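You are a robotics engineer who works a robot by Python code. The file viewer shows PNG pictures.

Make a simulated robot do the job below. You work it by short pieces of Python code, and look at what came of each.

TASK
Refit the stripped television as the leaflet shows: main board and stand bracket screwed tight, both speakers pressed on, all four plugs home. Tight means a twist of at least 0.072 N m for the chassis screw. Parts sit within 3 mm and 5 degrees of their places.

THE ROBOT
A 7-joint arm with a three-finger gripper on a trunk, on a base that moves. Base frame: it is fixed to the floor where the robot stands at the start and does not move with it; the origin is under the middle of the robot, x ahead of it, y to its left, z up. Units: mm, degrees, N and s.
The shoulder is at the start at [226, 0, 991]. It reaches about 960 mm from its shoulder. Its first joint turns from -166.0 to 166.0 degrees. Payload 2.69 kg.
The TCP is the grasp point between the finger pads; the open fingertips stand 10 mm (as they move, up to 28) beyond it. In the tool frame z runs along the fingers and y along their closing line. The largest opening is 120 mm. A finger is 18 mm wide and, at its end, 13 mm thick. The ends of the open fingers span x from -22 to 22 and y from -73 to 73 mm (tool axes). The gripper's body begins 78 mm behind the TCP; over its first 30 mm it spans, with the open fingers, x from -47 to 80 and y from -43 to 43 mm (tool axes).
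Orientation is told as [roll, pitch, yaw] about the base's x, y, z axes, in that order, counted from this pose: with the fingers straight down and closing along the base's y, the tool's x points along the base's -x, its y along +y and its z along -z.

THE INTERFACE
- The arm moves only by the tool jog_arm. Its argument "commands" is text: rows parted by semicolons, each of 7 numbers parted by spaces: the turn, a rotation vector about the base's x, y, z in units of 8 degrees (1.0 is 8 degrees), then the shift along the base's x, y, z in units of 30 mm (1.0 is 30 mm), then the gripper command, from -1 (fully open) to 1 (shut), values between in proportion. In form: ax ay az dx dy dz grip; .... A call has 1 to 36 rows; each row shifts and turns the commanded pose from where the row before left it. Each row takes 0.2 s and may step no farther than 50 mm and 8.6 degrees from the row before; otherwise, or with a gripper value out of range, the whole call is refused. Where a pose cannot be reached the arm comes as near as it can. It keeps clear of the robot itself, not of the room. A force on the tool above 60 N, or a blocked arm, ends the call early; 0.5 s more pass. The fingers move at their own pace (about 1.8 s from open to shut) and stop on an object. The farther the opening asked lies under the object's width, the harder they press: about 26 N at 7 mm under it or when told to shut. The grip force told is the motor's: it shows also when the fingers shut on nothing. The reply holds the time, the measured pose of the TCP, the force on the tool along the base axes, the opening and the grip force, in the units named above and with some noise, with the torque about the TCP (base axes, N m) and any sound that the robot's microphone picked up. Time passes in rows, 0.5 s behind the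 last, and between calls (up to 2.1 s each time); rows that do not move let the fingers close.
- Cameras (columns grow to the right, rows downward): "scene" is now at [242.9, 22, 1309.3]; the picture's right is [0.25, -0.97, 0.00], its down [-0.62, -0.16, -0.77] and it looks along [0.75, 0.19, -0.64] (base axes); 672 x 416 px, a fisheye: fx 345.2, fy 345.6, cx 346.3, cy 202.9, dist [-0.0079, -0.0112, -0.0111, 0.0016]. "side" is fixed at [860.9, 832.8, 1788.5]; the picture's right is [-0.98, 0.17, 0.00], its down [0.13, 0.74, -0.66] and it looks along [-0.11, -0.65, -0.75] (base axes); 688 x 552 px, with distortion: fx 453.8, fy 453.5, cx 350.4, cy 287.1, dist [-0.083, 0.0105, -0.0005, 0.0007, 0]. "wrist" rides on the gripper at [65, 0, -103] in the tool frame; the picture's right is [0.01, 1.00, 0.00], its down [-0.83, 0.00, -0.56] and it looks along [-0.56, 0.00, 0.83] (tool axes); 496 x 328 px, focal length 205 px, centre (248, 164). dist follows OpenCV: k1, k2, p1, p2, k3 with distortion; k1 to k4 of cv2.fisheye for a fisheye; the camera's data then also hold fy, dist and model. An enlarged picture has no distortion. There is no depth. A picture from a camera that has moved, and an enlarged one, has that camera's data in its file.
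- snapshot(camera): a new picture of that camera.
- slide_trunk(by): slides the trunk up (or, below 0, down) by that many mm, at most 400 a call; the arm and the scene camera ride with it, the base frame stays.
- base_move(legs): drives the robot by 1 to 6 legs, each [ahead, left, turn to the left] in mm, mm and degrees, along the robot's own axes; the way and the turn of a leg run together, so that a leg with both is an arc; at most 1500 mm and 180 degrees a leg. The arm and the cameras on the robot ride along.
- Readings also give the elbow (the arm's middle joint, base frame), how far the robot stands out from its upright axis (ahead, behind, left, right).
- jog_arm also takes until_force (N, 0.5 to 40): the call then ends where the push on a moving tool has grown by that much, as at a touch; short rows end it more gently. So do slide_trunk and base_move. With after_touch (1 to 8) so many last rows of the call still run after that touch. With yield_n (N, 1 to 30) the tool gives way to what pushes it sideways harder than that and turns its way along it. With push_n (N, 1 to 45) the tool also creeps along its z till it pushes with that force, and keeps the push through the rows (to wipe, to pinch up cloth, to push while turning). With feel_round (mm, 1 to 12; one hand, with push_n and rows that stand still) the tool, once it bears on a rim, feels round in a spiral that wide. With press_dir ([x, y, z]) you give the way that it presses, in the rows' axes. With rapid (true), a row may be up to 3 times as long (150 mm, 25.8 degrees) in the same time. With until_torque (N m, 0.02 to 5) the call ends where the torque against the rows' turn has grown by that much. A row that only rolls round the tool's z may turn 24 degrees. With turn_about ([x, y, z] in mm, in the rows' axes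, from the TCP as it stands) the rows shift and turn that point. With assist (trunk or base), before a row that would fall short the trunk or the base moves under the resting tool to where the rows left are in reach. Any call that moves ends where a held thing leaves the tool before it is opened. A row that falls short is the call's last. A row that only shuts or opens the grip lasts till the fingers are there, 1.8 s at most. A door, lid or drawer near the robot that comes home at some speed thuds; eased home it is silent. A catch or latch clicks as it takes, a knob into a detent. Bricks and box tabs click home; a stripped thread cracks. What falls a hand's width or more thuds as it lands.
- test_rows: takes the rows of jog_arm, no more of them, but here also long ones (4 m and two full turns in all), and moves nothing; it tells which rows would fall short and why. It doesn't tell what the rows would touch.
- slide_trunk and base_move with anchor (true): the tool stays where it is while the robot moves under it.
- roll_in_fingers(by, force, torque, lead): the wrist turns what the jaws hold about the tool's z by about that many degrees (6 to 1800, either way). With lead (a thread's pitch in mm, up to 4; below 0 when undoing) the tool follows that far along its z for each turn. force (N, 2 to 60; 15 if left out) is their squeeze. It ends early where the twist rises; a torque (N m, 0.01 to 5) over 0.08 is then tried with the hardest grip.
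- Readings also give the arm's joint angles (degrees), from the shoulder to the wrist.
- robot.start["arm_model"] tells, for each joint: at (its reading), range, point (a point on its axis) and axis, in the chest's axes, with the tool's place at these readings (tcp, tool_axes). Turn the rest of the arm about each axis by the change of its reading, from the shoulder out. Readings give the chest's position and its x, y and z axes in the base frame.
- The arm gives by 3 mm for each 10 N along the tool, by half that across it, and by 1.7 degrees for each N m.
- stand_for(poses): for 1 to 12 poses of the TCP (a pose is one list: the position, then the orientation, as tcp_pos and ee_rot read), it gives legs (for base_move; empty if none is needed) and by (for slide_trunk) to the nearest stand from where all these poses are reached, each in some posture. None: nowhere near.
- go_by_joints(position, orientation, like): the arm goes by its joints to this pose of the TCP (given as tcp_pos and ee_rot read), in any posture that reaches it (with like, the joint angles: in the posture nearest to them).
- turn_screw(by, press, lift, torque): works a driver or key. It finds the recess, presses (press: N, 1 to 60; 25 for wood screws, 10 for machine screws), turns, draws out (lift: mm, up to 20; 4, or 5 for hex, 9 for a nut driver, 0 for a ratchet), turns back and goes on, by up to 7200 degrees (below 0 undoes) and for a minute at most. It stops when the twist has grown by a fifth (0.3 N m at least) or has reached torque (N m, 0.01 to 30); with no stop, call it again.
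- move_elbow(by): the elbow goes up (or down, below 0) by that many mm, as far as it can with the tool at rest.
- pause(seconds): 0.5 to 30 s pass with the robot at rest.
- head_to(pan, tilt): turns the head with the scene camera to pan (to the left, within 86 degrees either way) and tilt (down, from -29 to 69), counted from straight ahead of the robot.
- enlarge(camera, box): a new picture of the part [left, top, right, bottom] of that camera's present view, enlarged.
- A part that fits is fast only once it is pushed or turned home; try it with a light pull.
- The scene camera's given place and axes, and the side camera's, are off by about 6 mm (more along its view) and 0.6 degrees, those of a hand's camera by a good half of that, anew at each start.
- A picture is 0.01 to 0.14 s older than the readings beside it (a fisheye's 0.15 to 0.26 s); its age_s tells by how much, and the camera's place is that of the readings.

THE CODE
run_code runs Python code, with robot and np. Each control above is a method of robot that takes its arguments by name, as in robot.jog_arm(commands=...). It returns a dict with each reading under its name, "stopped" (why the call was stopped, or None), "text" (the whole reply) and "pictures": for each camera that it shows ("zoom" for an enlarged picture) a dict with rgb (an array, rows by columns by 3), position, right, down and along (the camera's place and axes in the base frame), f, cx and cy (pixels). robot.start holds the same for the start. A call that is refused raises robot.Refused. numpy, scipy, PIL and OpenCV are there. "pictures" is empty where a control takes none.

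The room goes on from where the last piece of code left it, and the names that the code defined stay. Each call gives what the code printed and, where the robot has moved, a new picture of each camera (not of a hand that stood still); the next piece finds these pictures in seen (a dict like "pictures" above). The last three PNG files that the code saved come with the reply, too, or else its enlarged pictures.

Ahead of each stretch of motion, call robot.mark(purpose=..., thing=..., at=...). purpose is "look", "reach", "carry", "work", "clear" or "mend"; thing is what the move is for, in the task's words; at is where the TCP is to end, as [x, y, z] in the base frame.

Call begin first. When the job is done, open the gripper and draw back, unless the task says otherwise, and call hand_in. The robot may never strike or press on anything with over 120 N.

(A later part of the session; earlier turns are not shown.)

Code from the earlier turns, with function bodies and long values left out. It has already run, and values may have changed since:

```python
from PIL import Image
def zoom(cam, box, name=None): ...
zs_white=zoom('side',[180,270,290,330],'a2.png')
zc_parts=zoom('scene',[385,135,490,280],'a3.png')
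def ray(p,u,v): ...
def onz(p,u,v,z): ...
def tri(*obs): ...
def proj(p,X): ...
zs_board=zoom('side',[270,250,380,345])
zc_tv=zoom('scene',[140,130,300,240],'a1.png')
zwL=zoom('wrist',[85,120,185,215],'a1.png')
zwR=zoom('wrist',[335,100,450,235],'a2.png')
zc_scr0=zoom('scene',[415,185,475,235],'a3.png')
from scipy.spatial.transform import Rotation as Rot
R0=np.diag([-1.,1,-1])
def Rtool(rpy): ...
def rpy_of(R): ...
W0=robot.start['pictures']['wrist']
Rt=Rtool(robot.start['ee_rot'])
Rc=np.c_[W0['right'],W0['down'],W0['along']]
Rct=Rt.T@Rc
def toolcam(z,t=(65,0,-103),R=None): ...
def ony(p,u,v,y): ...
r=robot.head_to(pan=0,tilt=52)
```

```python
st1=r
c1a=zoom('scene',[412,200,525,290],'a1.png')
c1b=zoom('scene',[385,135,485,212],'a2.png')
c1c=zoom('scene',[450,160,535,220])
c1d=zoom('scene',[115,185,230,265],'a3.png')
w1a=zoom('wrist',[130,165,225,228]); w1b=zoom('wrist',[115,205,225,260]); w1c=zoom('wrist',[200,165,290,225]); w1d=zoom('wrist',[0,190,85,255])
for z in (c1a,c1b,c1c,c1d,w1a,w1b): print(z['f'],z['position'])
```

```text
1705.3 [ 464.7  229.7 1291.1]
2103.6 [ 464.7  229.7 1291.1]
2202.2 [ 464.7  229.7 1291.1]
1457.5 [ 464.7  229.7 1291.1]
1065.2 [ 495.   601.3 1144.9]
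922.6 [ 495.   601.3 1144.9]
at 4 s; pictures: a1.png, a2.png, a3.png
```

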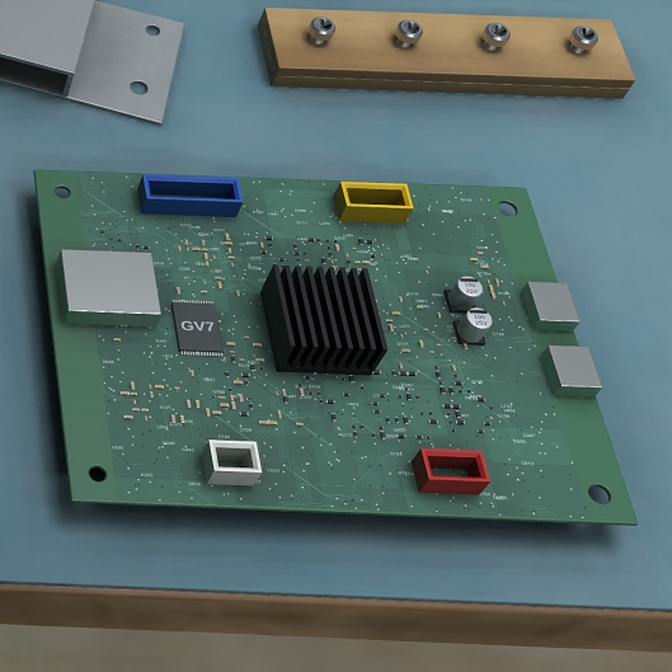

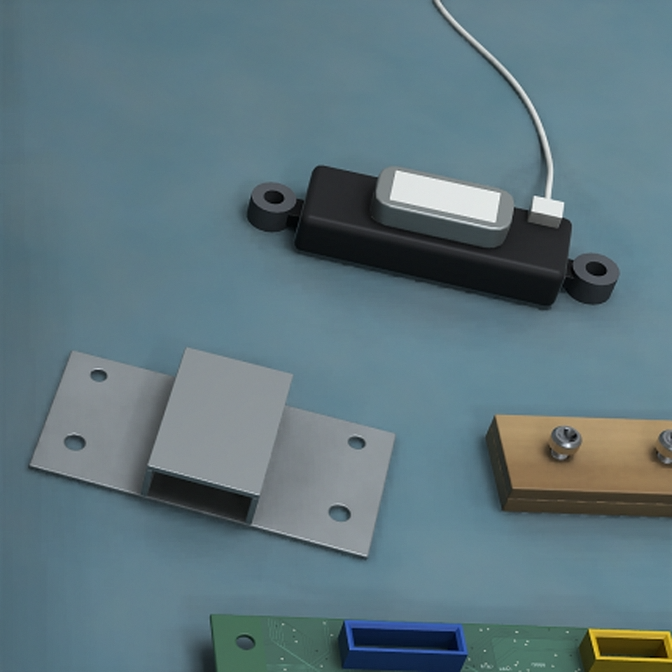

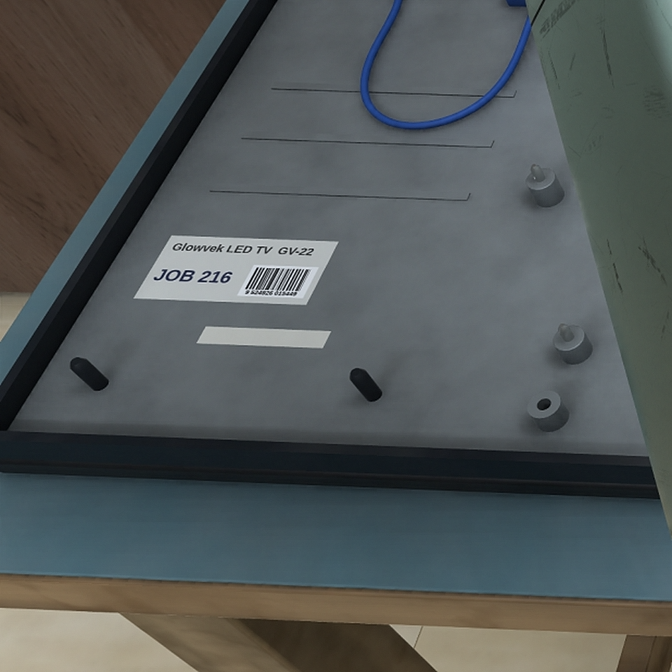

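```python
def sheet(ims,name,cols=2,scale=1):
    ims=[i['rgb'] if isinstance(i,dict) else i for i in ims]
    h=max(i.shape[0] for i in ims); w=max(i.shape[1] for i in ims)
    rows=(len(ims)+cols-1)//cols
    S=np.zeros((rows*h,cols*w,3),np.uint8)
    for k,i in enumerate(ims): S[(k//cols)*h:(k//cols)*h+i.shape[0],(k%cols)*w:(k%cols)*w+i.shape[1]]=i
    im=Image.fromarray(S)
    if scale!=1: im=im.resize((int(S.shape[1]*scale),int(S.shape[0]*scale)),Image.LANCZOS)
    im.save(name)
sheet([w1a,w1b,w1c,w1d],'a1.png')
s1a=zoom('side',[300,372,400,455],'a2.png')
s1b=zoom('side',[250,385,350,480],'a3.png')
```

```text
at 4 s; pictures: a1.png, a2.png, a3.png
```

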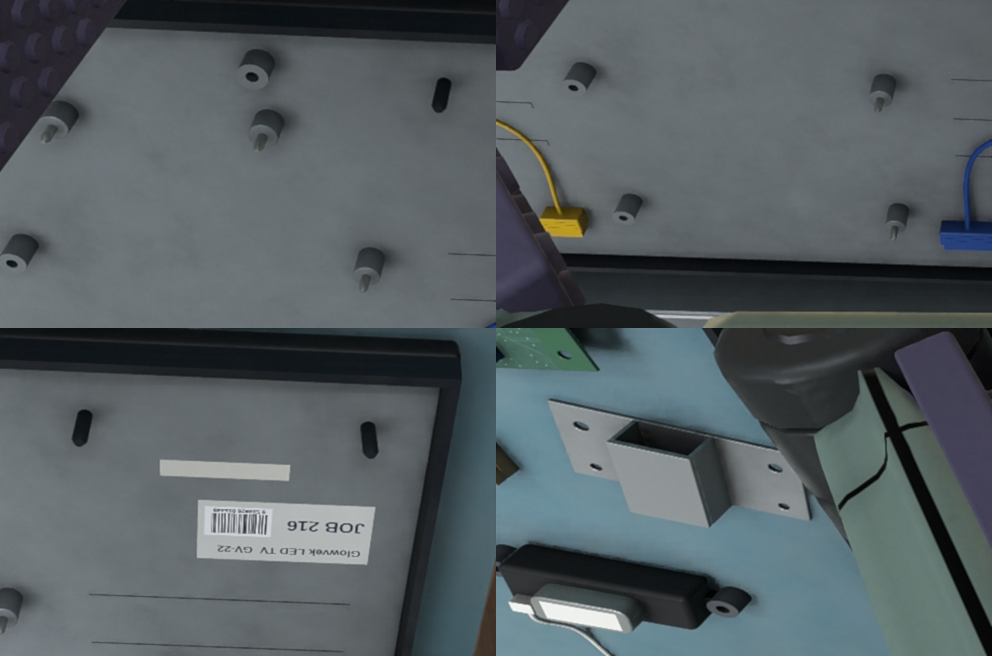

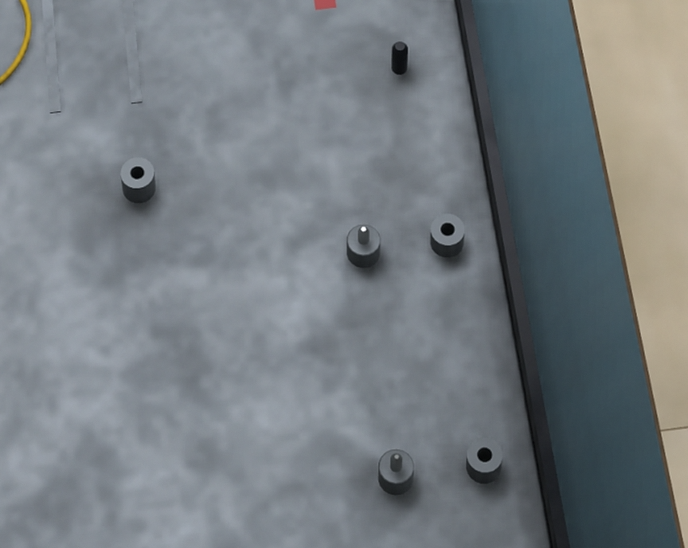

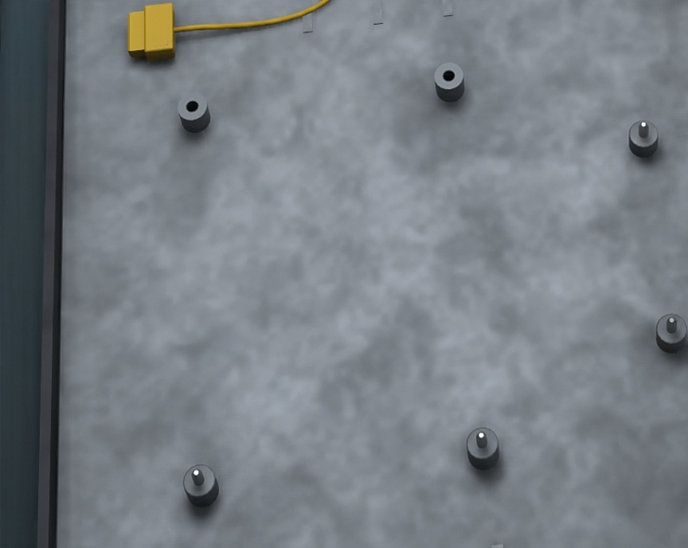

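```python
from scipy.optimize import least_squares
OBS=[]  # (cam, viewid, pic, name, u, v)
def add(cam,view,pic,**pts):
    p={k:v for k,v in pic.items() if k!='rgb'}
    for n,(u,v) in pts.items(): OBS.append((cam,view,p,n,float(u),float(v)))
add('side','S',zs_board,hFR=(306,137),hNR=(512,118),hFL=(333,373),hNL=(556,350),bFR=(147.5,332),bNR=(208,341),bFL=(101,469.5),bNL=(164.5,479))
add('side','S',zs_white,rR=(527,183),rL=(460,361))
add('side','S',s1a,bossNR=(137,172.5),bossbR=(447.5,229),bossbL=(484.5,454.5))
add('side','S',s1b,bossFR=(192,106.5))
add('scene','C0',zc_parts,hFR=(354,434),hNR=(338,598),rR=(333,247),rL=(163,189),bFR=(160.5,307),bNR=(136,336))
add('scene','C0',zc_tv,bossbL=(351,406),bossbR=(465,430),bossNR=(590,342))
add('scene','C1',c1a,hFL=(62.5,192),hFR=(508,208.5),hNL=(97,473.5),hNR=(599,494))
add('scene','C1',c1b,bFL=(98,375),bNL=(74.5,442),bFR=(357,442),bNR=(339.5,513),rL=(274,197),rR=(596,269))
add('scene','C1',c1d,bossbL=(543.5,404))
add('wrist','W1',w1a,bossbL=(252,76),bossNR=(12,263.5))
add('wrist','W1',w1b,bossFR=(127,214.5))
add('wrist','W1',w1d,hFL=(68,26),bNR=(85,98),bFR=(100,138.5),bNL=(279,140.5),bFL=(288,179),rL=(228,279))
CAL={c:np.zeros(6) for c in('side','scene','wrist')}; VIEW={}; LM={}
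def corr(p,cam,view=None,cal=None,vw=None):
    cal=CAL[cam] if cal is None else cal
    vw=(VIEW.get(view,np.zeros(6)) if vw is None else vw)
    R=np.c_[p['right'],p['down'],p['along']]
    pos=np.array(p['position'],float)+R@cal[:3]+vw[:3]
    R2=Rot.from_rotvec(np.radians(vw[3:])).as_matrix()@R@Rot.from_rotvec(np.radians(cal[3:])).as_matrix()
    q=dict(p); q.update(position=pos,right=R2[:,0],down=R2[:,1],along=R2[:,2]); return q
LEVEL=[['hFR','hNR','hFL','hNL'],['bFR','bNR','bFL','bNL'],['rL','rR'],['bossNR','bossFR','bossbL','bossbR']]
EXTRA=[]
VS={'side':(0.01,0.001),'scene':(0.6,0.06),'wrist':(0.5,0.05)}
def BA(verbose=True):
    names=sorted({o[3] for o in OBS}); views=sorted({(o[1],o[0]) for o in OBS}); cams=['side','scene','wrist']
    for n in names:
        if n not in LM:
            ob=[(corr(o[2],o[0],o[1]),o[4],o[5]) for o in OBS if o[3]==n]
            LM[n]=tri(*ob)[0] if len({o[1] for o in OBS if o[3]==n})>1 else onz(*ob[0],815)
    x0=np.r_[np.concatenate([CAL[c] for c in cams]),np.concatenate([VIEW.get(v,np.zeros(6)) for v,c in views]),np.concatenate([LM[n] for n in names])]
    nv=len(views)
    ci=np.array([cams.index(o[0]) for o in OBS]); vi=np.array([views.index((o[1],o[0])) for o in OBS]); li=np.array([names.index(o[3]) for o in OBS])
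    Rg=np.array([np.c_[o[2]['right'],o[2]['down'],o[2]['along']] for o in OBS]); Pg=np.array([o[2]['position'] for o in OBS],float)
    F=np.array([o[2]['f'] for o in OBS]); UV=np.array([[o[4]-o[2]['cx'],o[5]-o[2]['cy']] for o in OBS])
    cs=np.array([[6,6,10,.6,.6,.6],[6,6,10,.6,.6,.6],[3.5,3.5,5,.35,.35,.35]]); vs=np.array([[VS[c][0]]*3+[VS[c][1]]*3 for v,c in views])
    def un(x): return x[:18].reshape(3,6),x[18:18+6*nv].reshape(nv,6),x[18+6*nv:].reshape(-1,3)
    def pix(x):
        C,V,L=un(x)
        pos=Pg+np.einsum('nij,nj->ni',Rg,C[ci,:3])+V[vi,:3]
        R=Rot.from_rotvec(np.radians(V[:,3:])).as_matrix()[vi]@Rg@Rot.from_rotvec(np.radians(C[:,3:])).as_matrix()[ci]
        c=np.einsum('nji,nj->ni',R,L[li]-pos)
        return F[:,None]*c[:,:2]/c[:,2:]-UV
    def res(x):
        C,V,L=un(x); Ld=dict(zip(names,L))
        out=[pix(x).ravel()/0.8,(C/cs).ravel(),(V/vs).ravel(),((L-un(x0)[2])/200).ravel()]
        for g in LEVEL:
            z=np.array([Ld[n][2] for n in g if n in Ld])
            if len(z)>1: out.append((z-z.mean())/0.1)
        for e in EXTRA: out.append(np.atleast_1d(e(dict(zip(cams,C)),Ld)))
        return np.concatenate(out)
    s=least_squares(res,x0,loss='soft_l1',f_scale=3)
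    C,V,L=un(s.x); sd=un(np.sqrt(np.diag(np.linalg.inv(s.jac.T@s.jac))))
    for c,v in zip(cams,C): CAL[c]=v.copy()
    for (v,c),w in zip(views,V): VIEW[v]=w.copy()
    for n,l in zip(names,L): LM[n]=l.copy()
    e=pix(s.x)
    if verbose:
        print('rms px',np.sqrt((e**2).mean()))
        for o,ee in zip(OBS,e):
            if np.abs(ee).max()>2: print('  big',o[1],o[3],ee)
        for i,c in enumerate(cams): print(c,CAL[c],'+-',sd[0][i])
        for v,c in views: print(v,VIEW[v])
        for i,n in enumerate(names): print(n,LM[n],sd[2][i])
BA()
```

```text
rms px 0.43835359136027546
side [-2.7   2.6  -3.01 -0.26  0.31 -0.  ] +- [3.97 4.18 5.35 0.18 0.19 0.18]
scene [ 3.84  1.41 -4.27  0.48  0.28  0.18] +- [3.22 3.06 4.01 0.15 0.19 0.17]
wrist [-0.71 -0.7   1.31 -0.08 -0.31 -0.02] +- [2.93 2.72 3.59 0.17 0.2  0.19]
C0 [ 0.16 -0.07  0.14  0.02 -0.01 -0.05]
C1 [-0.19  0.07 -0.11 -0.01  0.01  0.05]
S [ 0.  0. -0.  0.  0. -0.]
W1 [-0.   -0.01 -0.02 -0.01 -0.   -0.  ]
bFL [914.42 116.3  800.1 ] [3.08 2.8  3.52]
bFR [885.85  39.09 800.07] [3.14 2.86 3.52]
bNL [886.17 126.55 800.1 ] [3.02 2.77 3.52]
bNR [857.73  49.38 800.06] [3.08 2.83 3.52]
bossFR [953.93 334.52 825.3 ] [3.01 2.9  3.38]
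bossNR [848.31 339.46 825.38] [2.81 2.78 3.38]
bossbL [746.32 462.32 825.31] [2.71 2.83 3.38]
bossbR [742.47 380.04 825.31] [2.71 2.76 3.38]
hFL [801.81  88.16 811.71] [2.96 2.75 3.45]
hFR [794.64 -64.02 811.72] [3.2  2.95 3.45]
hNL [695.94  93.07 811.74] [2.89 2.74 3.45]
hNR [688.75 -59.07 811.71] [3.09 2.94 3.44]
rL [989.25  50.12 806.86] [3.31 2.92 3.62]
rR [954.6  -50.3  806.87] [3.4  3.   3.63]
at 4 s; pictures: none, as the robot has not moved
```

```python
def P(cam,view,pic): return corr(pic,cam,view)
pc=P('scene','C1',c1a); ps=P('side','S',zs_board)
for n,a,b in [('hs FR',(367,269),(393,198)),('hs NR',(387,350),(455,194)),('hs FL',(275,266),(398,239)),('hs NL',(287,347),(461,235)),('cap1',(470,287),(388,154)),('cap2',(480,319),(412,152))]:
    print(n,tri((pc,*a),(ps,*b)))
print('tuner',onz(pc,160,313,820))
AM=robot.start['arm_model']
def fk(q):
    T=np.eye(4); out=[]
    for i in range(7):
        a=np.array(AM['axis'][i]);a=a/np.linalg.norm(a); p=np.array(AM['point'][i])
        out.append(T[:3,:3]@p+T[:3,3])
        R=Rot.from_rotvec(a*np.radians(q[i]-AM['at'][i])).as_matrix()
        M=np.eye(4);M[:3,:3]=R;M[:3,3]=p-R@p; T=T@M
    return T[:3,:3]@np.array(AM['tcp'])+T[:3,3], T[:3,:3]@np.array(AM['tool_axes']).T, out
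def fkw(r):
    p,R,_=fk(r['joint angles']); A=np.array(r['chest axes']).T
    return np.array(r['chest position'])+A@p, A@R
ST=dict(p=np.array([559.5,601.9,1041.7]),R=fkw(st1)[1],g=-1.0,r=st1); LOG=[]
def gw(w): return float(np.clip(1-w/60.,-1,1))
def show(r):
    p,R=fkw(r)
    print('t',r['time'],'tcp',r['tcp_pos'],r['ee_rot'],'fk',p,rpy_of(R),'cmd',ST['p'],rpy_of(ST['R']),'\n  F',r['wrist_force'],'T',r['ft_torque'],'w',r['gripper_width'],'gf',r['grasp_force'],'q',r['joint angles'],'elbow',r['elbow'],'stop:',r['stopped'])
    known=('time','tcp_pos','ee_rot','wrist_force','ft_torque','gripper_width','grasp_force','joint angles','elbow','trunk travel','robot x','stands out','chest','head pan')
    for l in r['text'].split('\n'):
        if not l.startswith(known): print('  >>',l)
def plan(wps,v=45,w=7.5,blend=40,p0=None,Rs=None,g0=None,acc=3):
    """wps: list of (pos, rpy or R or None, width or None). Rounded path, eased ends."""
    Ps=[np.array(ST['p'] if p0 is None else p0,float)]; Rr=[ST['R'] if Rs is None else Rs]; G=[ST['g'] if g0 is None else g0]
    for pos,o,wd in wps:
        Ps.append(np.array(pos,float)); Rr.append(Rr[-1] if o is None else (np.array(o) if np.shape(o)==(3,3) else Rtool(o))); G.append(G[-1] if wd is None else gw(wd))
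    n=len(wps); rv=[Rot.from_matrix(Rr[i+1]@Rr[i].T).as_rotvec() for i in range(n)]
    L=np.array([max(np.linalg.norm(Ps[i+1]-Ps[i])/v,np.degrees(np.linalg.norm(rv[i]))/w,1e-6) for i in range(n)]); S=np.r_[0,np.cumsum(L)]
    def lin(s):
        i=min(max(np.searchsorted(S,s,side='right')-1,0),n-1); u=(s-S[i])/L[i]
        return Ps[i]+u*(Ps[i+1]-Ps[i]), Rot.from_rotvec(rv[i]*u).as_matrix()@Rr[i], G[i+1]
    def at(s):
        p,R,g=lin(s)
        for i in range(1,n):
            b=min(blend/v,L[i-1]*0.5,L[i]*0.5)
            if b>0 and abs(s-S[i])<b:
                u=(s-S[i]+b)/(2*b); p=(1-u)**2*lin(S[i]-b)[0]+2*u*(1-u)*Ps[i]+u*u*lin(S[i]+b)[0]
        return p,R,g
    N=1
    while True:
        k=np.arange(N); pr=np.minimum(1,np.minimum(k+1,N-k)/acc)
        if pr.sum()>=S[-1]-1e-9: break
        N+=1
    ss=np.cumsum(pr)/pr.sum()*S[-1]; rows=[]; pp,RR=Ps[0],Rr[0]
    for s in ss:
        p,R,g=at(min(s,S[-1]))
        rows.append(np.r_[np.degrees(Rot.from_matrix(R@RR.T).as_rotvec())/8,(p-pp)/30,g]); pp,RR=p,R
    return rows
def txt(rows): return '; '.join(' '.join('%.5f'%x for x in r) for r in rows)
def run(rows,quiet=False,**kw):
    for i in range(0,len(rows),36):
        part=rows[i:i+36]
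        r=robot.jog_arm(commands=txt(part),**kw)
        for x in part:
            ST['p']=ST['p']+np.array(x[3:6])*30; ST['R']=Rot.from_rotvec(np.radians(np.array(x[:3])*8)).as_matrix()@ST['R']; ST['g']=x[6]
        ST['r']=r; LOG.append((ST['p'].copy(),ST['R'].copy(),{k:v for k,v in r.items() if k!='pictures'}))
        if not quiet: show(r)
        if r['stopped'] or any(k in kw for k in('push_n','yield_n','turn_about')): sync(r)
        if r['stopped']: break
    return r
def sync(r):
    p,R=fkw(r); ST['p']=(np.array(r['tcp_pos'])+p)/2 if np.linalg.norm(p-r['tcp_pos'])<2.0 else np.array(r['tcp_pos'],float); ST['R']=Rtool(r['ee_rot']); ST['r']=r
def still(n,wd=None): return [np.r_[np.zeros(6),ST['g'] if wd is None else gw(wd)] for _ in range(n)]
def go(wps,v=45,w=7.5,blend=40,acc=3,**kw): return run(plan(wps,v,w,blend,acc=acc),**kw)
def test(rows): print(len(rows),robot.test_rows(commands=txt(rows))['text'])
test(plan([([770,415,930],[0,0,-2.7],None),([745,14.5,890],None,44),([745,14.5,840],None,None)]))
```

```text
hs FR (array([759.2 ,  -0.84, 828.6 ]), [0.13, 0.13])
hs NR (array([728.96,   1.12, 828.52]), [0.65, 0.65])
hs FL (array([760.56,  28.03, 829.78]), [1.02, 1.02])
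hs NL (array([730.24,  31.31, 830.44]), [1.01, 1.01])
cap1 (array([756.46, -35.86, 822.03]), [0.03, 0.03])
cap2 (array([744.42, -35.46, 821.86]), [0.17, 0.17])
tuner [748.24  66.04 820.  ]
19 every row is in reach
at 4 s; pictures: scene, wrist, side
```

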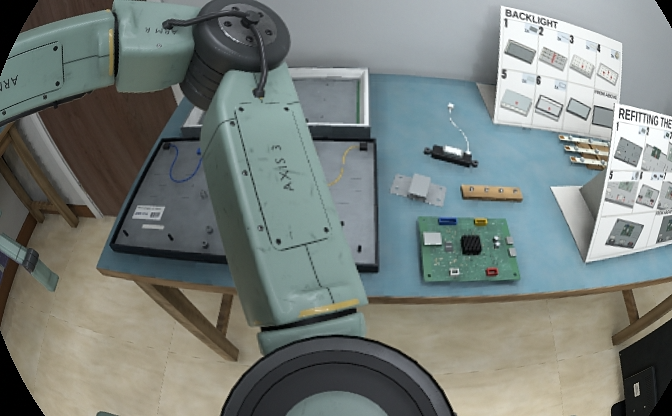

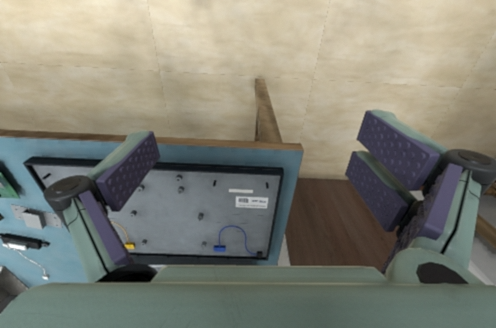

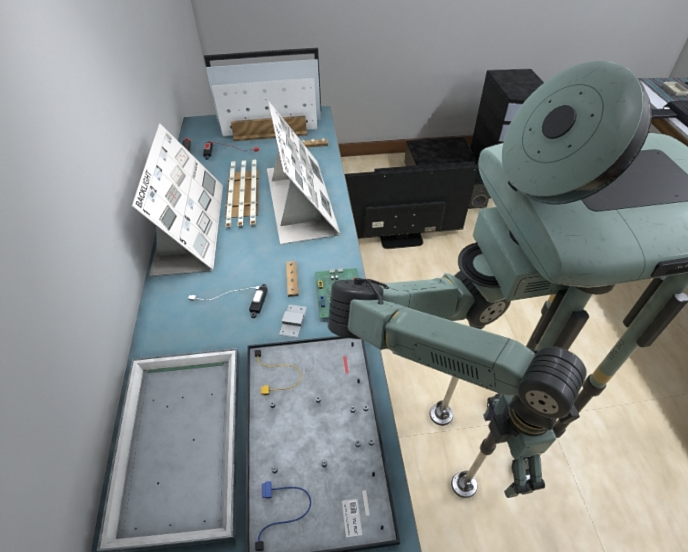

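```python
robot.mark(purpose="reach", thing="main board", at=[745,15,842])
r=go([([760,415,950],[0,0,-2.7],None)])
def zat(cam,X,half=None,view=None):
    """6x enlargement centred on world point X"""
    full=robot.snapshot(camera=cam)['pictures'][cam]
    u,v=proj(corr(full,cam,view),X); H,W=full['rgb'].shape[:2]
    hx,hy={'wrist':(41,27),'scene':(50,50),'side':(57,46)}[cam] if half is None else half
    u=np.clip(u,hx,W-hx); v=np.clip(v,hy,H-hy)
    return zoom(cam,[u-hx,v-hy,u+hx,v+hy])
th=np.radians(-2.68); EX=np.array([np.cos(th),np.sin(th),0]); EY=np.array([-np.sin(th),np.cos(th),0]); EZ=np.array([0,0,1.])
tg=[LM['bossFR'],LM['bossNR'],LM['bossbL']+EX*12,LM['bossbR']+EX*12,LM['bossFR']+152*EY,LM['bossNR']+152*EY]
w2=[zat('wrist',X) for X in tg]
sheet(w2,'a1.png'); print(w2[0]['position'])
```

```text
t 6.0 tcp [759.5, 415.2, 948.5] [-0.1, 0.1, -2.8] fk [761.46 414.   950.65] [-0.05  0.08 -2.92] cmd [760. 415. 950.] [ 0.   0.  -2.7] 
  F [0.6, -0.7, 0.8] T [0.0, -0.01, 0.01] w 120.0 gf 0.0 q [34.5, 105.9, -65.7, 122.9, -63.0, 100.6, -82.7] elbow [756.7, 63.0, 1105.5] stop: None
  >> joints allow a turn about the tool's z of: [260.0, -90.0]
[ 696.7  418.6 1051.7]
at 6 s; pictures: scene, wrist, side, a1.png
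```

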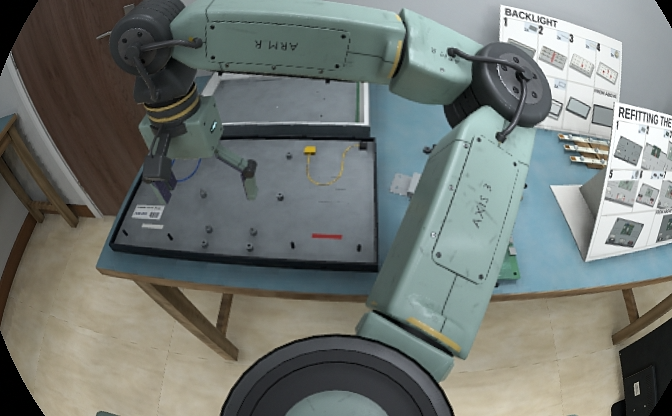

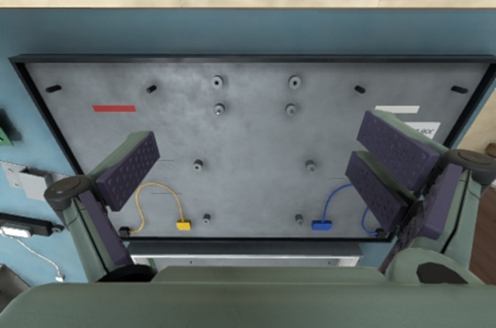

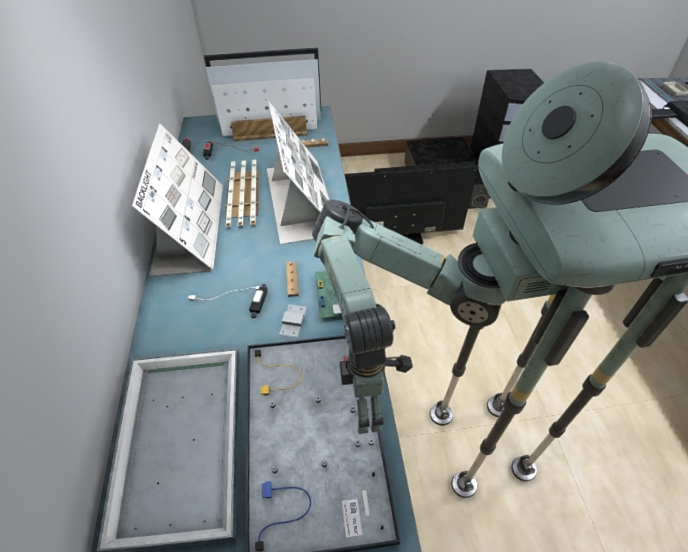

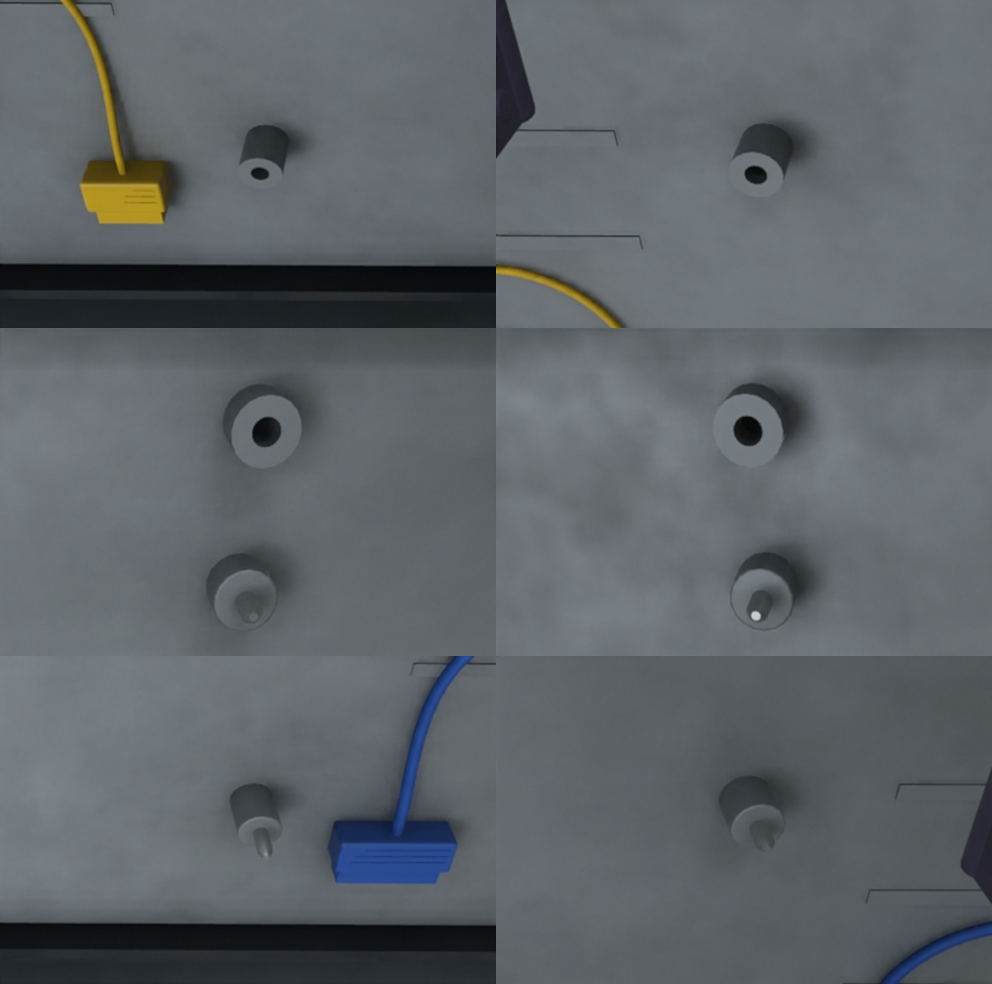

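```python
from scipy.ndimage import map_coordinates, gaussian_filter
def projn(p,X):
    d=np.atleast_2d(X)-p['position']; c=d@np.c_[p['right'],p['down'],p['along']]
    return p['f']*c[:,:2]/c[:,2:]+[p['cx'],p['cy']]
def circfit(pic,cam,view,X,radii,search=20,uv=None):
    """finds a level circle (or concentric ones) near X; returns pixel of its centre (edge-based coords), score"""
    p=corr(pic,cam,view); X=np.array(X,float)
    if uv is not None: X=onz(p,uv[0],uv[1],X[2])
    im=gaussian_filter(pic['rgb'].astype(float),(0.8,0.8,0)); gy,gx=np.gradient(im,axis=(0,1))
    a=np.linspace(0,2*np.pi,72,endpoint=False); pts=[];nr=[]
    for rad in np.atleast_1d(radii):
        q=projn(p,X+rad*np.c_[np.cos(a),np.sin(a),0*a]); t=np.roll(q,-1,0)-np.roll(q,1,0); n=np.c_[t[:,1],-t[:,0]]; n/=np.linalg.norm(n,axis=1)[:,None]; pts.append(q);nr.append(n)
    pts=np.vstack(pts);nr=np.vstack(nr)
    def sc(D):
        q=pts[None]+D[:,None]-0.5; co=[q[...,1],q[...,0]]; s=0
        for ch in range(3):
            s=s+(map_coordinates(gx[...,ch],co,order=1)*nr[:,0]+map_coordinates(gy[...,ch],co,order=1)*nr[:,1])**2
        return (s**0.25).mean(1)
    g=np.arange(-search,search+1,1.); D=np.array(np.meshgrid(g,g)).reshape(2,-1).T; b=D[np.argmax(sc(D))]
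    g=np.arange(-1,1.01,.125); D=b+np.array(np.meshgrid(g,g)).reshape(2,-1).T; s=sc(D); b=D[np.argmax(s)]
    return projn(p,X)[0]+b, s.max()
for rad in (2.2,2.3,2.4,2.5,2.6,2.7,5.8,5.9,6,6.1,6.2): print(rad,circfit(w2[2],'wrist','W2',LM['bossbL'],rad))
c2=[zat('scene',X,view='C1') for X in (LM['bossFR']*.5+LM['bossNR']*.5, LM['bossbL']*.5+LM['bossbR']*.5+EX*40)]
c2.append(zoom('scene',[275,215,385,280]))
sheet(c2,'a1.png'); print(c2[0]['position'])
```

```text
2.2 (array([266.47, 102.89]), np.float64(4.752103458344802))
2.3 (array([266.47, 104.14]), np.float64(5.9133881700330315))
2.4 (array([266.6 , 104.14]), np.float64(6.675906267911083))
2.5 (array([266.72, 104.26]), np.float64(6.71324455084297))
2.6 (array([266.72, 104.14]), np.float64(6.107734404595747))
2.7 (array([266.85, 104.26]), np.float64(4.968166642550068))
5.8 (array([266.35, 103.76]), np.float64(3.778140375563783))
5.9 (array([266.35, 104.14]), np.float64(4.297190131017077))
6 (array([266.47, 104.01]), np.float64(4.406241392095915))
6.1 (array([266.47, 104.39]), np.float64(4.016060424829645))
6.2 (array([266.72, 104.64]), np.float64(3.2537753437415478))
[ 464.6  229.7 1290.2]
at 6 s; pictures: a1.png
```

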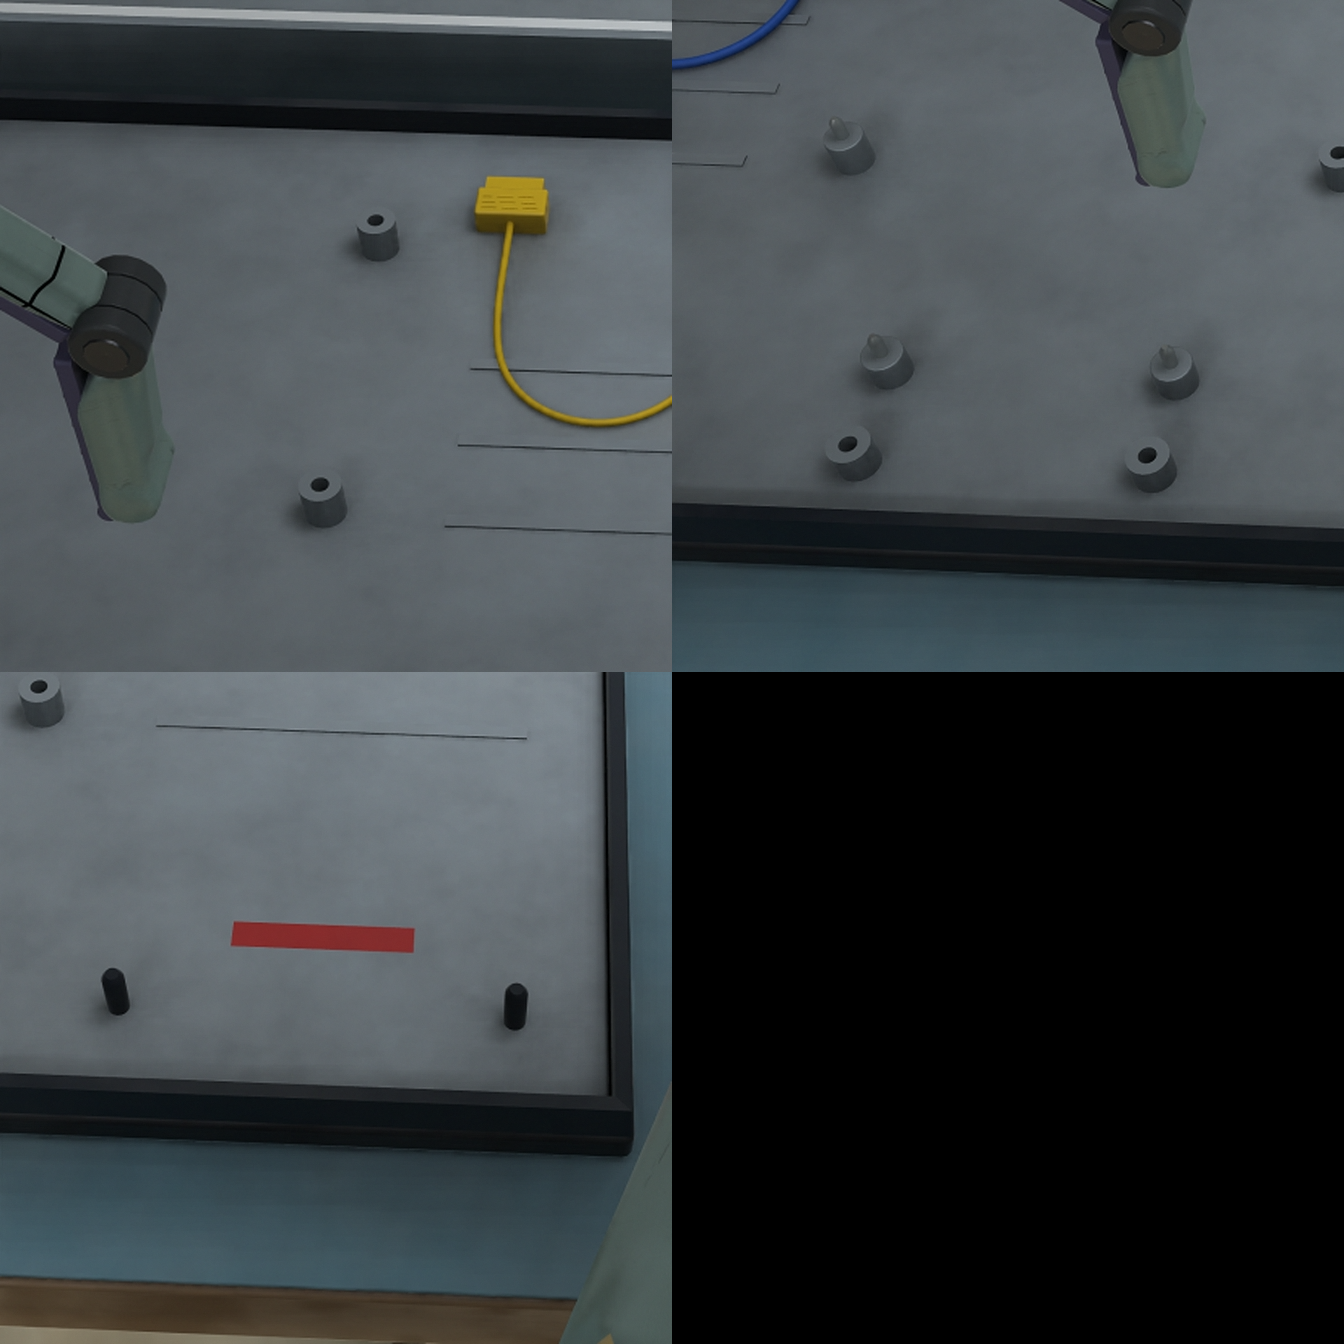

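```python
def addc(cam,view,pic,name,radii,X=None,uv=None,search=20):
    X=LM[name] if X is None else X
    q,s=circfit(pic,cam,view,X,radii,search=search if uv is None else 4,uv=uv)
    if name not in LM: LM[name]=np.array(X,float)
    OBS[:]=[o for o in OBS if not(o[1]==view and o[3]==name)]
    add(cam,view,pic,**{name:q}); print(view,name,q,round(s,2))
for i,n in enumerate(['bossFR','bossNR','bossbL','bossbR']): addc('wrist','W2',w2[i],n,[2.45,6])
addc('wrist','W2',w2[2],'pinbL',[5.9],X=LM['bossbL']+30*EX,uv=(245,272))
addc('wrist','W2',w2[3],'pinbR',[5.9],X=LM['bossbR']+30*EX,uv=(266,272))
addc('wrist','W2',w2[4],'pinFL',[5.9],X=LM['bossFR']+152*EY,uv=(260,175))
addc('wrist','W2',w2[5],'pinNL',[5.9],X=LM['bossNR']+152*EY,uv=(262,172))
addc('scene','C2',c2[0],'bossFR',[2.45,6]); addc('scene','C2',c2[0],'bossNR',[2.45,6])
addc('scene','C2',c2[1],'bossbL',[2.45,6]); addc('scene','C2',c2[1],'bossbR',[2.45,6])
addc('scene','C2',c2[1],'pinbL',[5.9],uv=(210,354)); addc('scene','C2',c2[1],'pinbR',[5.9],uv=(500,364)); addc('scene','C2',c2[1],'pinNL',[5.9],uv=(172,138))
addc('side','S',s1a,'pinbR',[5.9],uv=(363.5,240)); addc('side','S',s1a,'pinbL',[5.9],uv=(396,465)); addc('side','S',s1b,'pinNL',[5.9],uv=(482,442)); addc('side','S',s1b,'pinFL',[5.9],uv=(199.5,480))
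LEVEL[3]+=['pinbL','pinbR','pinFL','pinNL']
RCT=[]
def noteRct(r,pic):
    Rt=Rtool(r['ee_rot']); RCT.append((Rt.T@np.c_[pic['right'],pic['down'],pic['along']], Rt.T@(pic['position']-np.array(r['tcp_pos']))))
noteRct(robot.start,W0); noteRct(st1,w1a); noteRct(ST['r'],w2[0])
Rct=Rot.from_matrix([x[0] for x in RCT]).mean().as_matrix(); print(np.round(Rct,4).tolist(),[x[1] for x in RCT])
TCT=np.array([64.7,0,-102.8])
def fing(cal):
    L=[ony(corr(toolcam(zwL,TCT),'wrist',cal=cal),*uv,-60) for uv in [(309,41),(335,131)]]
    R=[ony(corr(toolcam(zwR,TCT),'wrist',cal=cal),*uv,60) for uv in [(184,27),(161,96),(151,126),(133,181)]]
    return np.mean(L,0),np.mean(R,0)
BA(); print(fing(CAL['wrist']))
```

```text
W2 bossFR [260.01 173.73] 5.0
W2 bossNR [259.82 175.07] 5.47
W2 bossbL [266.6  104.26] 5.59
W2 bossbR [252.07 103.23] 5.87
W2 pinbL [246.52 272.95] 3.4
W2 pinbR [265.7  272.87] 3.95
W2 pinFL [260.44 175.51] 3.31
W2 pinNL [262.47 170.72] 3.05
C2 bossFR [375.69 220.24] 4.91
C2 bossNR [319.89 484.78] 4.8
C2 bossbL [175.89 444.08] 4.68
C2 bossbR [475.39 455.44] 5.04
C2 pinbL [209.49 353.41] 3.36
C2 pinbR [498.6  364.02] 3.54
C2 pinNL [171.12 136.29] 3.24
S pinbR [363.24 239.47] 4.62
S pinbL [396.12 465.71] 4.52
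S pinNL [482.12 442.57] 4.62
S pinFL [198.26 480.56] 4.5
[[0.0041, -0.8319, -0.5549], [1.0, 0.0031, 0.0028], [-0.0006, -0.5549, 0.8319]] [array([  64.02,    0.01, -102.11]), array([  64.22,   -0.79, -103.61]), array([  63.07,    0.15, -103.09])]
rms px 0.49201534252290174
side [-3.45  2.69 -2.53 -0.32  0.23 -0.25] +- [3.49 3.83 4.31 0.15 0.15 0.14]
scene [ 3.29 -0.41 -1.33  0.31  0.3   0.  ] +- [2.85 2.82 3.36 0.11 0.15 0.13]
wrist [-2.09 -0.79  3.12  0.06 -0.19 -0.18] +- [2.71 2.56 3.09 0.11 0.11 0.14]
C0 [ 0.26 -0.17  0.42  0.04 -0.03 -0.05]
C1 [-0.02  0.16 -0.22 -0.01 -0.02  0.08]
C2 [-0.27  0.03 -0.14 -0.01  0.06 -0.02]
S [ 0.  0. -0.  0.  0.  0.]
W1 [ 0.25  0.1   0.23 -0.01 -0.04  0.03]
W2 [-0.25 -0.13 -0.27  0.01  0.04 -0.03]
bFL [916.63 117.19 798.36] [2.69 2.58 3.18]
bFR [888.44  39.87 798.34] [2.7  2.58 3.18]
bNL [888.36 127.32 798.37] [2.65 2.57 3.18]
bNR [860.3   50.06 798.34] [2.66 2.57 3.18]
bossFR [955.47 335.61 823.84] [2.67 2.71 3.13]
bossNR [849.67 340.2  823.93] [2.56 2.66 3.13]
bossbL [747.19 462.07 823.81] [2.56 2.74 3.13]
bossbR [743.58 380.18 823.82] [2.52 2.66 3.13]
hFL [804.15  88.81 810.37] [2.6  2.54 3.15]
hFR [797.62 -63.44 810.38] [2.71 2.6  3.15]
hNL [698.39  93.3  810.41] [2.55 2.55 3.15]
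hNR [691.79 -58.85 810.38] [2.63 2.61 3.15]
pinFL [962.15 487.9  823.83] [2.72 2.87 3.13]
pinNL [856.11 492.56 823.91] [2.61 2.82 3.13]
pinbL [776.96 460.75 823.8 ] [2.56 2.75 3.13]
pinbR [773.51 378.93 823.81] [2.52 2.66 3.13]
rL [991.85  51.17 804.84] [2.82 2.62 3.22]
rR [957.7  -49.44 804.86] [2.86 2.64 3.22]
(array([  1.45, -60.  ,  14.14]), array([ 6.6 , 60.  ,  5.76]))
at 6 s; pictures: none, as the robot has not moved
```

```python
def efing(C,L):
    l,r_=fing(C['wrist']); return np.array([(l[2]-r_[2])/1.0,(l[0]+r_[0])/2/0.3,((l[2]+r_[2])/2-9.5)/1.5])
EXTRA[:]=[efing]
BA(); print(fing(CAL['wrist']))
bc=np.mean([LM[n] for n in('hFL','hFR','hNL','hNR')],0); print('board centre',bc)
def yaw_of(a,b): d=np.array(b)-np.array(a); return np.degrees(np.arctan2(-d[0],d[1]))
print(yaw_of(LM['hFR'],LM['hFL']),yaw_of(LM['hNR'],LM['hNL']),yaw_of(LM['bossFR'],LM['pinFL']),yaw_of(LM['bossNR'],LM['pinNL']))
r=go([([775,200,935],[0,0,-2.5],46),([bc[0],bc[1],915],None,None),([bc[0],bc[1],878],None,None)],blend=80)
```

```text
rms px 0.48920114837639905
side [-7.1   2.16 -0.43 -0.28  0.22 -0.19] +- [2.83 3.06 2.82 0.14 0.16 0.13]
scene [ 4.77 -3.46  1.13  0.29  0.39  0.03] +- [1.7  1.6  1.74 0.11 0.14 0.13]
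wrist [-4.27  2.67  5.34  0.05 -0.24 -0.14] +- [0.38 0.83 1.14 0.11 0.11 0.13]
C0 [ 0.16 -0.31  0.26  0.02 -0.01 -0.06]
C1 [ 0.08  0.22 -0.15 -0.   -0.04  0.08]
C2 [-0.19  0.08 -0.07 -0.01  0.04 -0.02]
S [ 0.  0. -0.  0.  0. -0.]
W1 [ 0.29  0.06  0.22 -0.02 -0.04  0.03]
W2 [-0.38 -0.05 -0.24  0.01  0.04 -0.03]
bFL [919.97 114.93 798.93] [1.39 1.14 1.66]
bFR [891.75  37.71 798.91] [1.48 1.28 1.66]
bNL [891.74 125.09 798.94] [1.32 1.1  1.66]
bNR [863.65  47.92 798.91] [1.42 1.25 1.66]
bossFR [958.94 333.11 824.28] [1.19 0.9  1.55]
bossNR [853.28 337.81 824.37] [0.91 0.74 1.55]
bossbL [751.06 459.63 824.25] [0.65 0.55 1.55]
bossbR [747.37 377.86 824.26] [0.68 0.6  1.55]
hFL [807.58  86.72 810.93] [1.27 1.14 1.64]
hFR [800.95 -65.41 810.95] [1.58 1.5  1.64]
hNL [701.97  91.35 810.97] [1.14 1.17 1.64]
hNR [695.23 -60.69 810.95] [1.45 1.51 1.64]
pinFL [965.72 485.2  824.27] [1.15 0.89 1.55]
pinNL [859.84 489.94 824.35] [0.86 0.71 1.55]
pinbL [780.77 458.27 824.24] [0.69 0.59 1.55]
pinbR [777.26 376.58 824.25] [0.72 0.62 1.55]
rL [995.05  48.88 805.41] [1.66 1.34 1.73]
rR [960.88 -51.63 805.44] [1.8  1.53 1.73]
(array([ -0.21, -60.  ,   9.61]), array([ 0.32, 60.  ,  9.53]))
board centre [751.43  12.99 810.95]
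-2.4945415301243585 -2.5365774410589377 -2.554850744726147 -2.466276767709761
t 8.9 tcp [752.2, 13.6, 878.1] [-0.2, -0.1, -2.7] fk [752.62  13.11 878.37] [-0.23 -0.13 -2.67] cmd [751.43  12.99 878.  ] [-0.   0.  -2.5] 
  F [0.0, 0.3, 0.2] T [-0.01, -0.02, -0.01] w 45.8 gf 0.1 q [100.5, 97.7, -73.2, 126.7, -73.9, 98.6, -148.8] elbow [422.2, -126.4, 1049.4] stop: None
  >> joints allow a turn about the tool's z of: [110.0, -20.0]
at 9 s; pictures: scene, wrist, side
```

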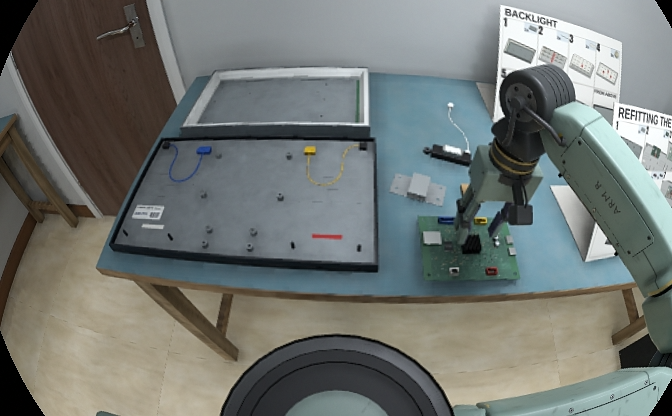

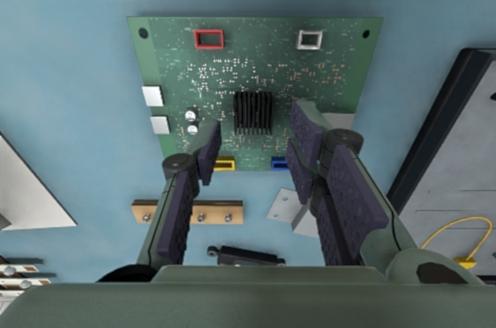

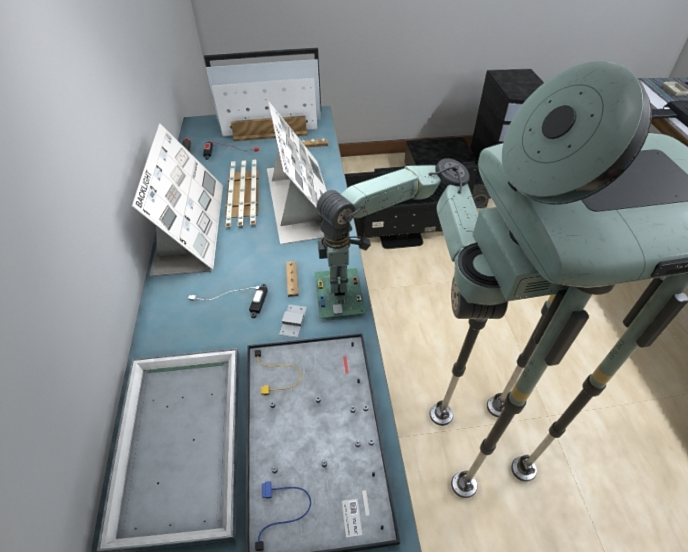

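```python
w3=[zat('wrist',LM['hNR']),zat('wrist',LM['hNL']),zoom('wrist',[185,85,290,155]),zoom('wrist',[250,92,365,168]),zat('wrist',LM['bNR']+[10,0,0]),zoom('wrist',[125,185,250,235])]
sheet(w3,'a1.png'); noteRct(ST['r'],w3[0]); print(w3[0]['position'],RCT[-1][1])
c3=[zoom('scene',[440,190,525,270]),zoom('scene',[155,130,245,210])]
s3=zoom('side',[305,240,375,315],'a3.png')
sheet(c3,'a2.png')
```

```text
[687.9  15.9 979.5] [  64.16   -1.09 -101.51]
at 9 s; pictures: a1.png, a3.png, a2.png
```

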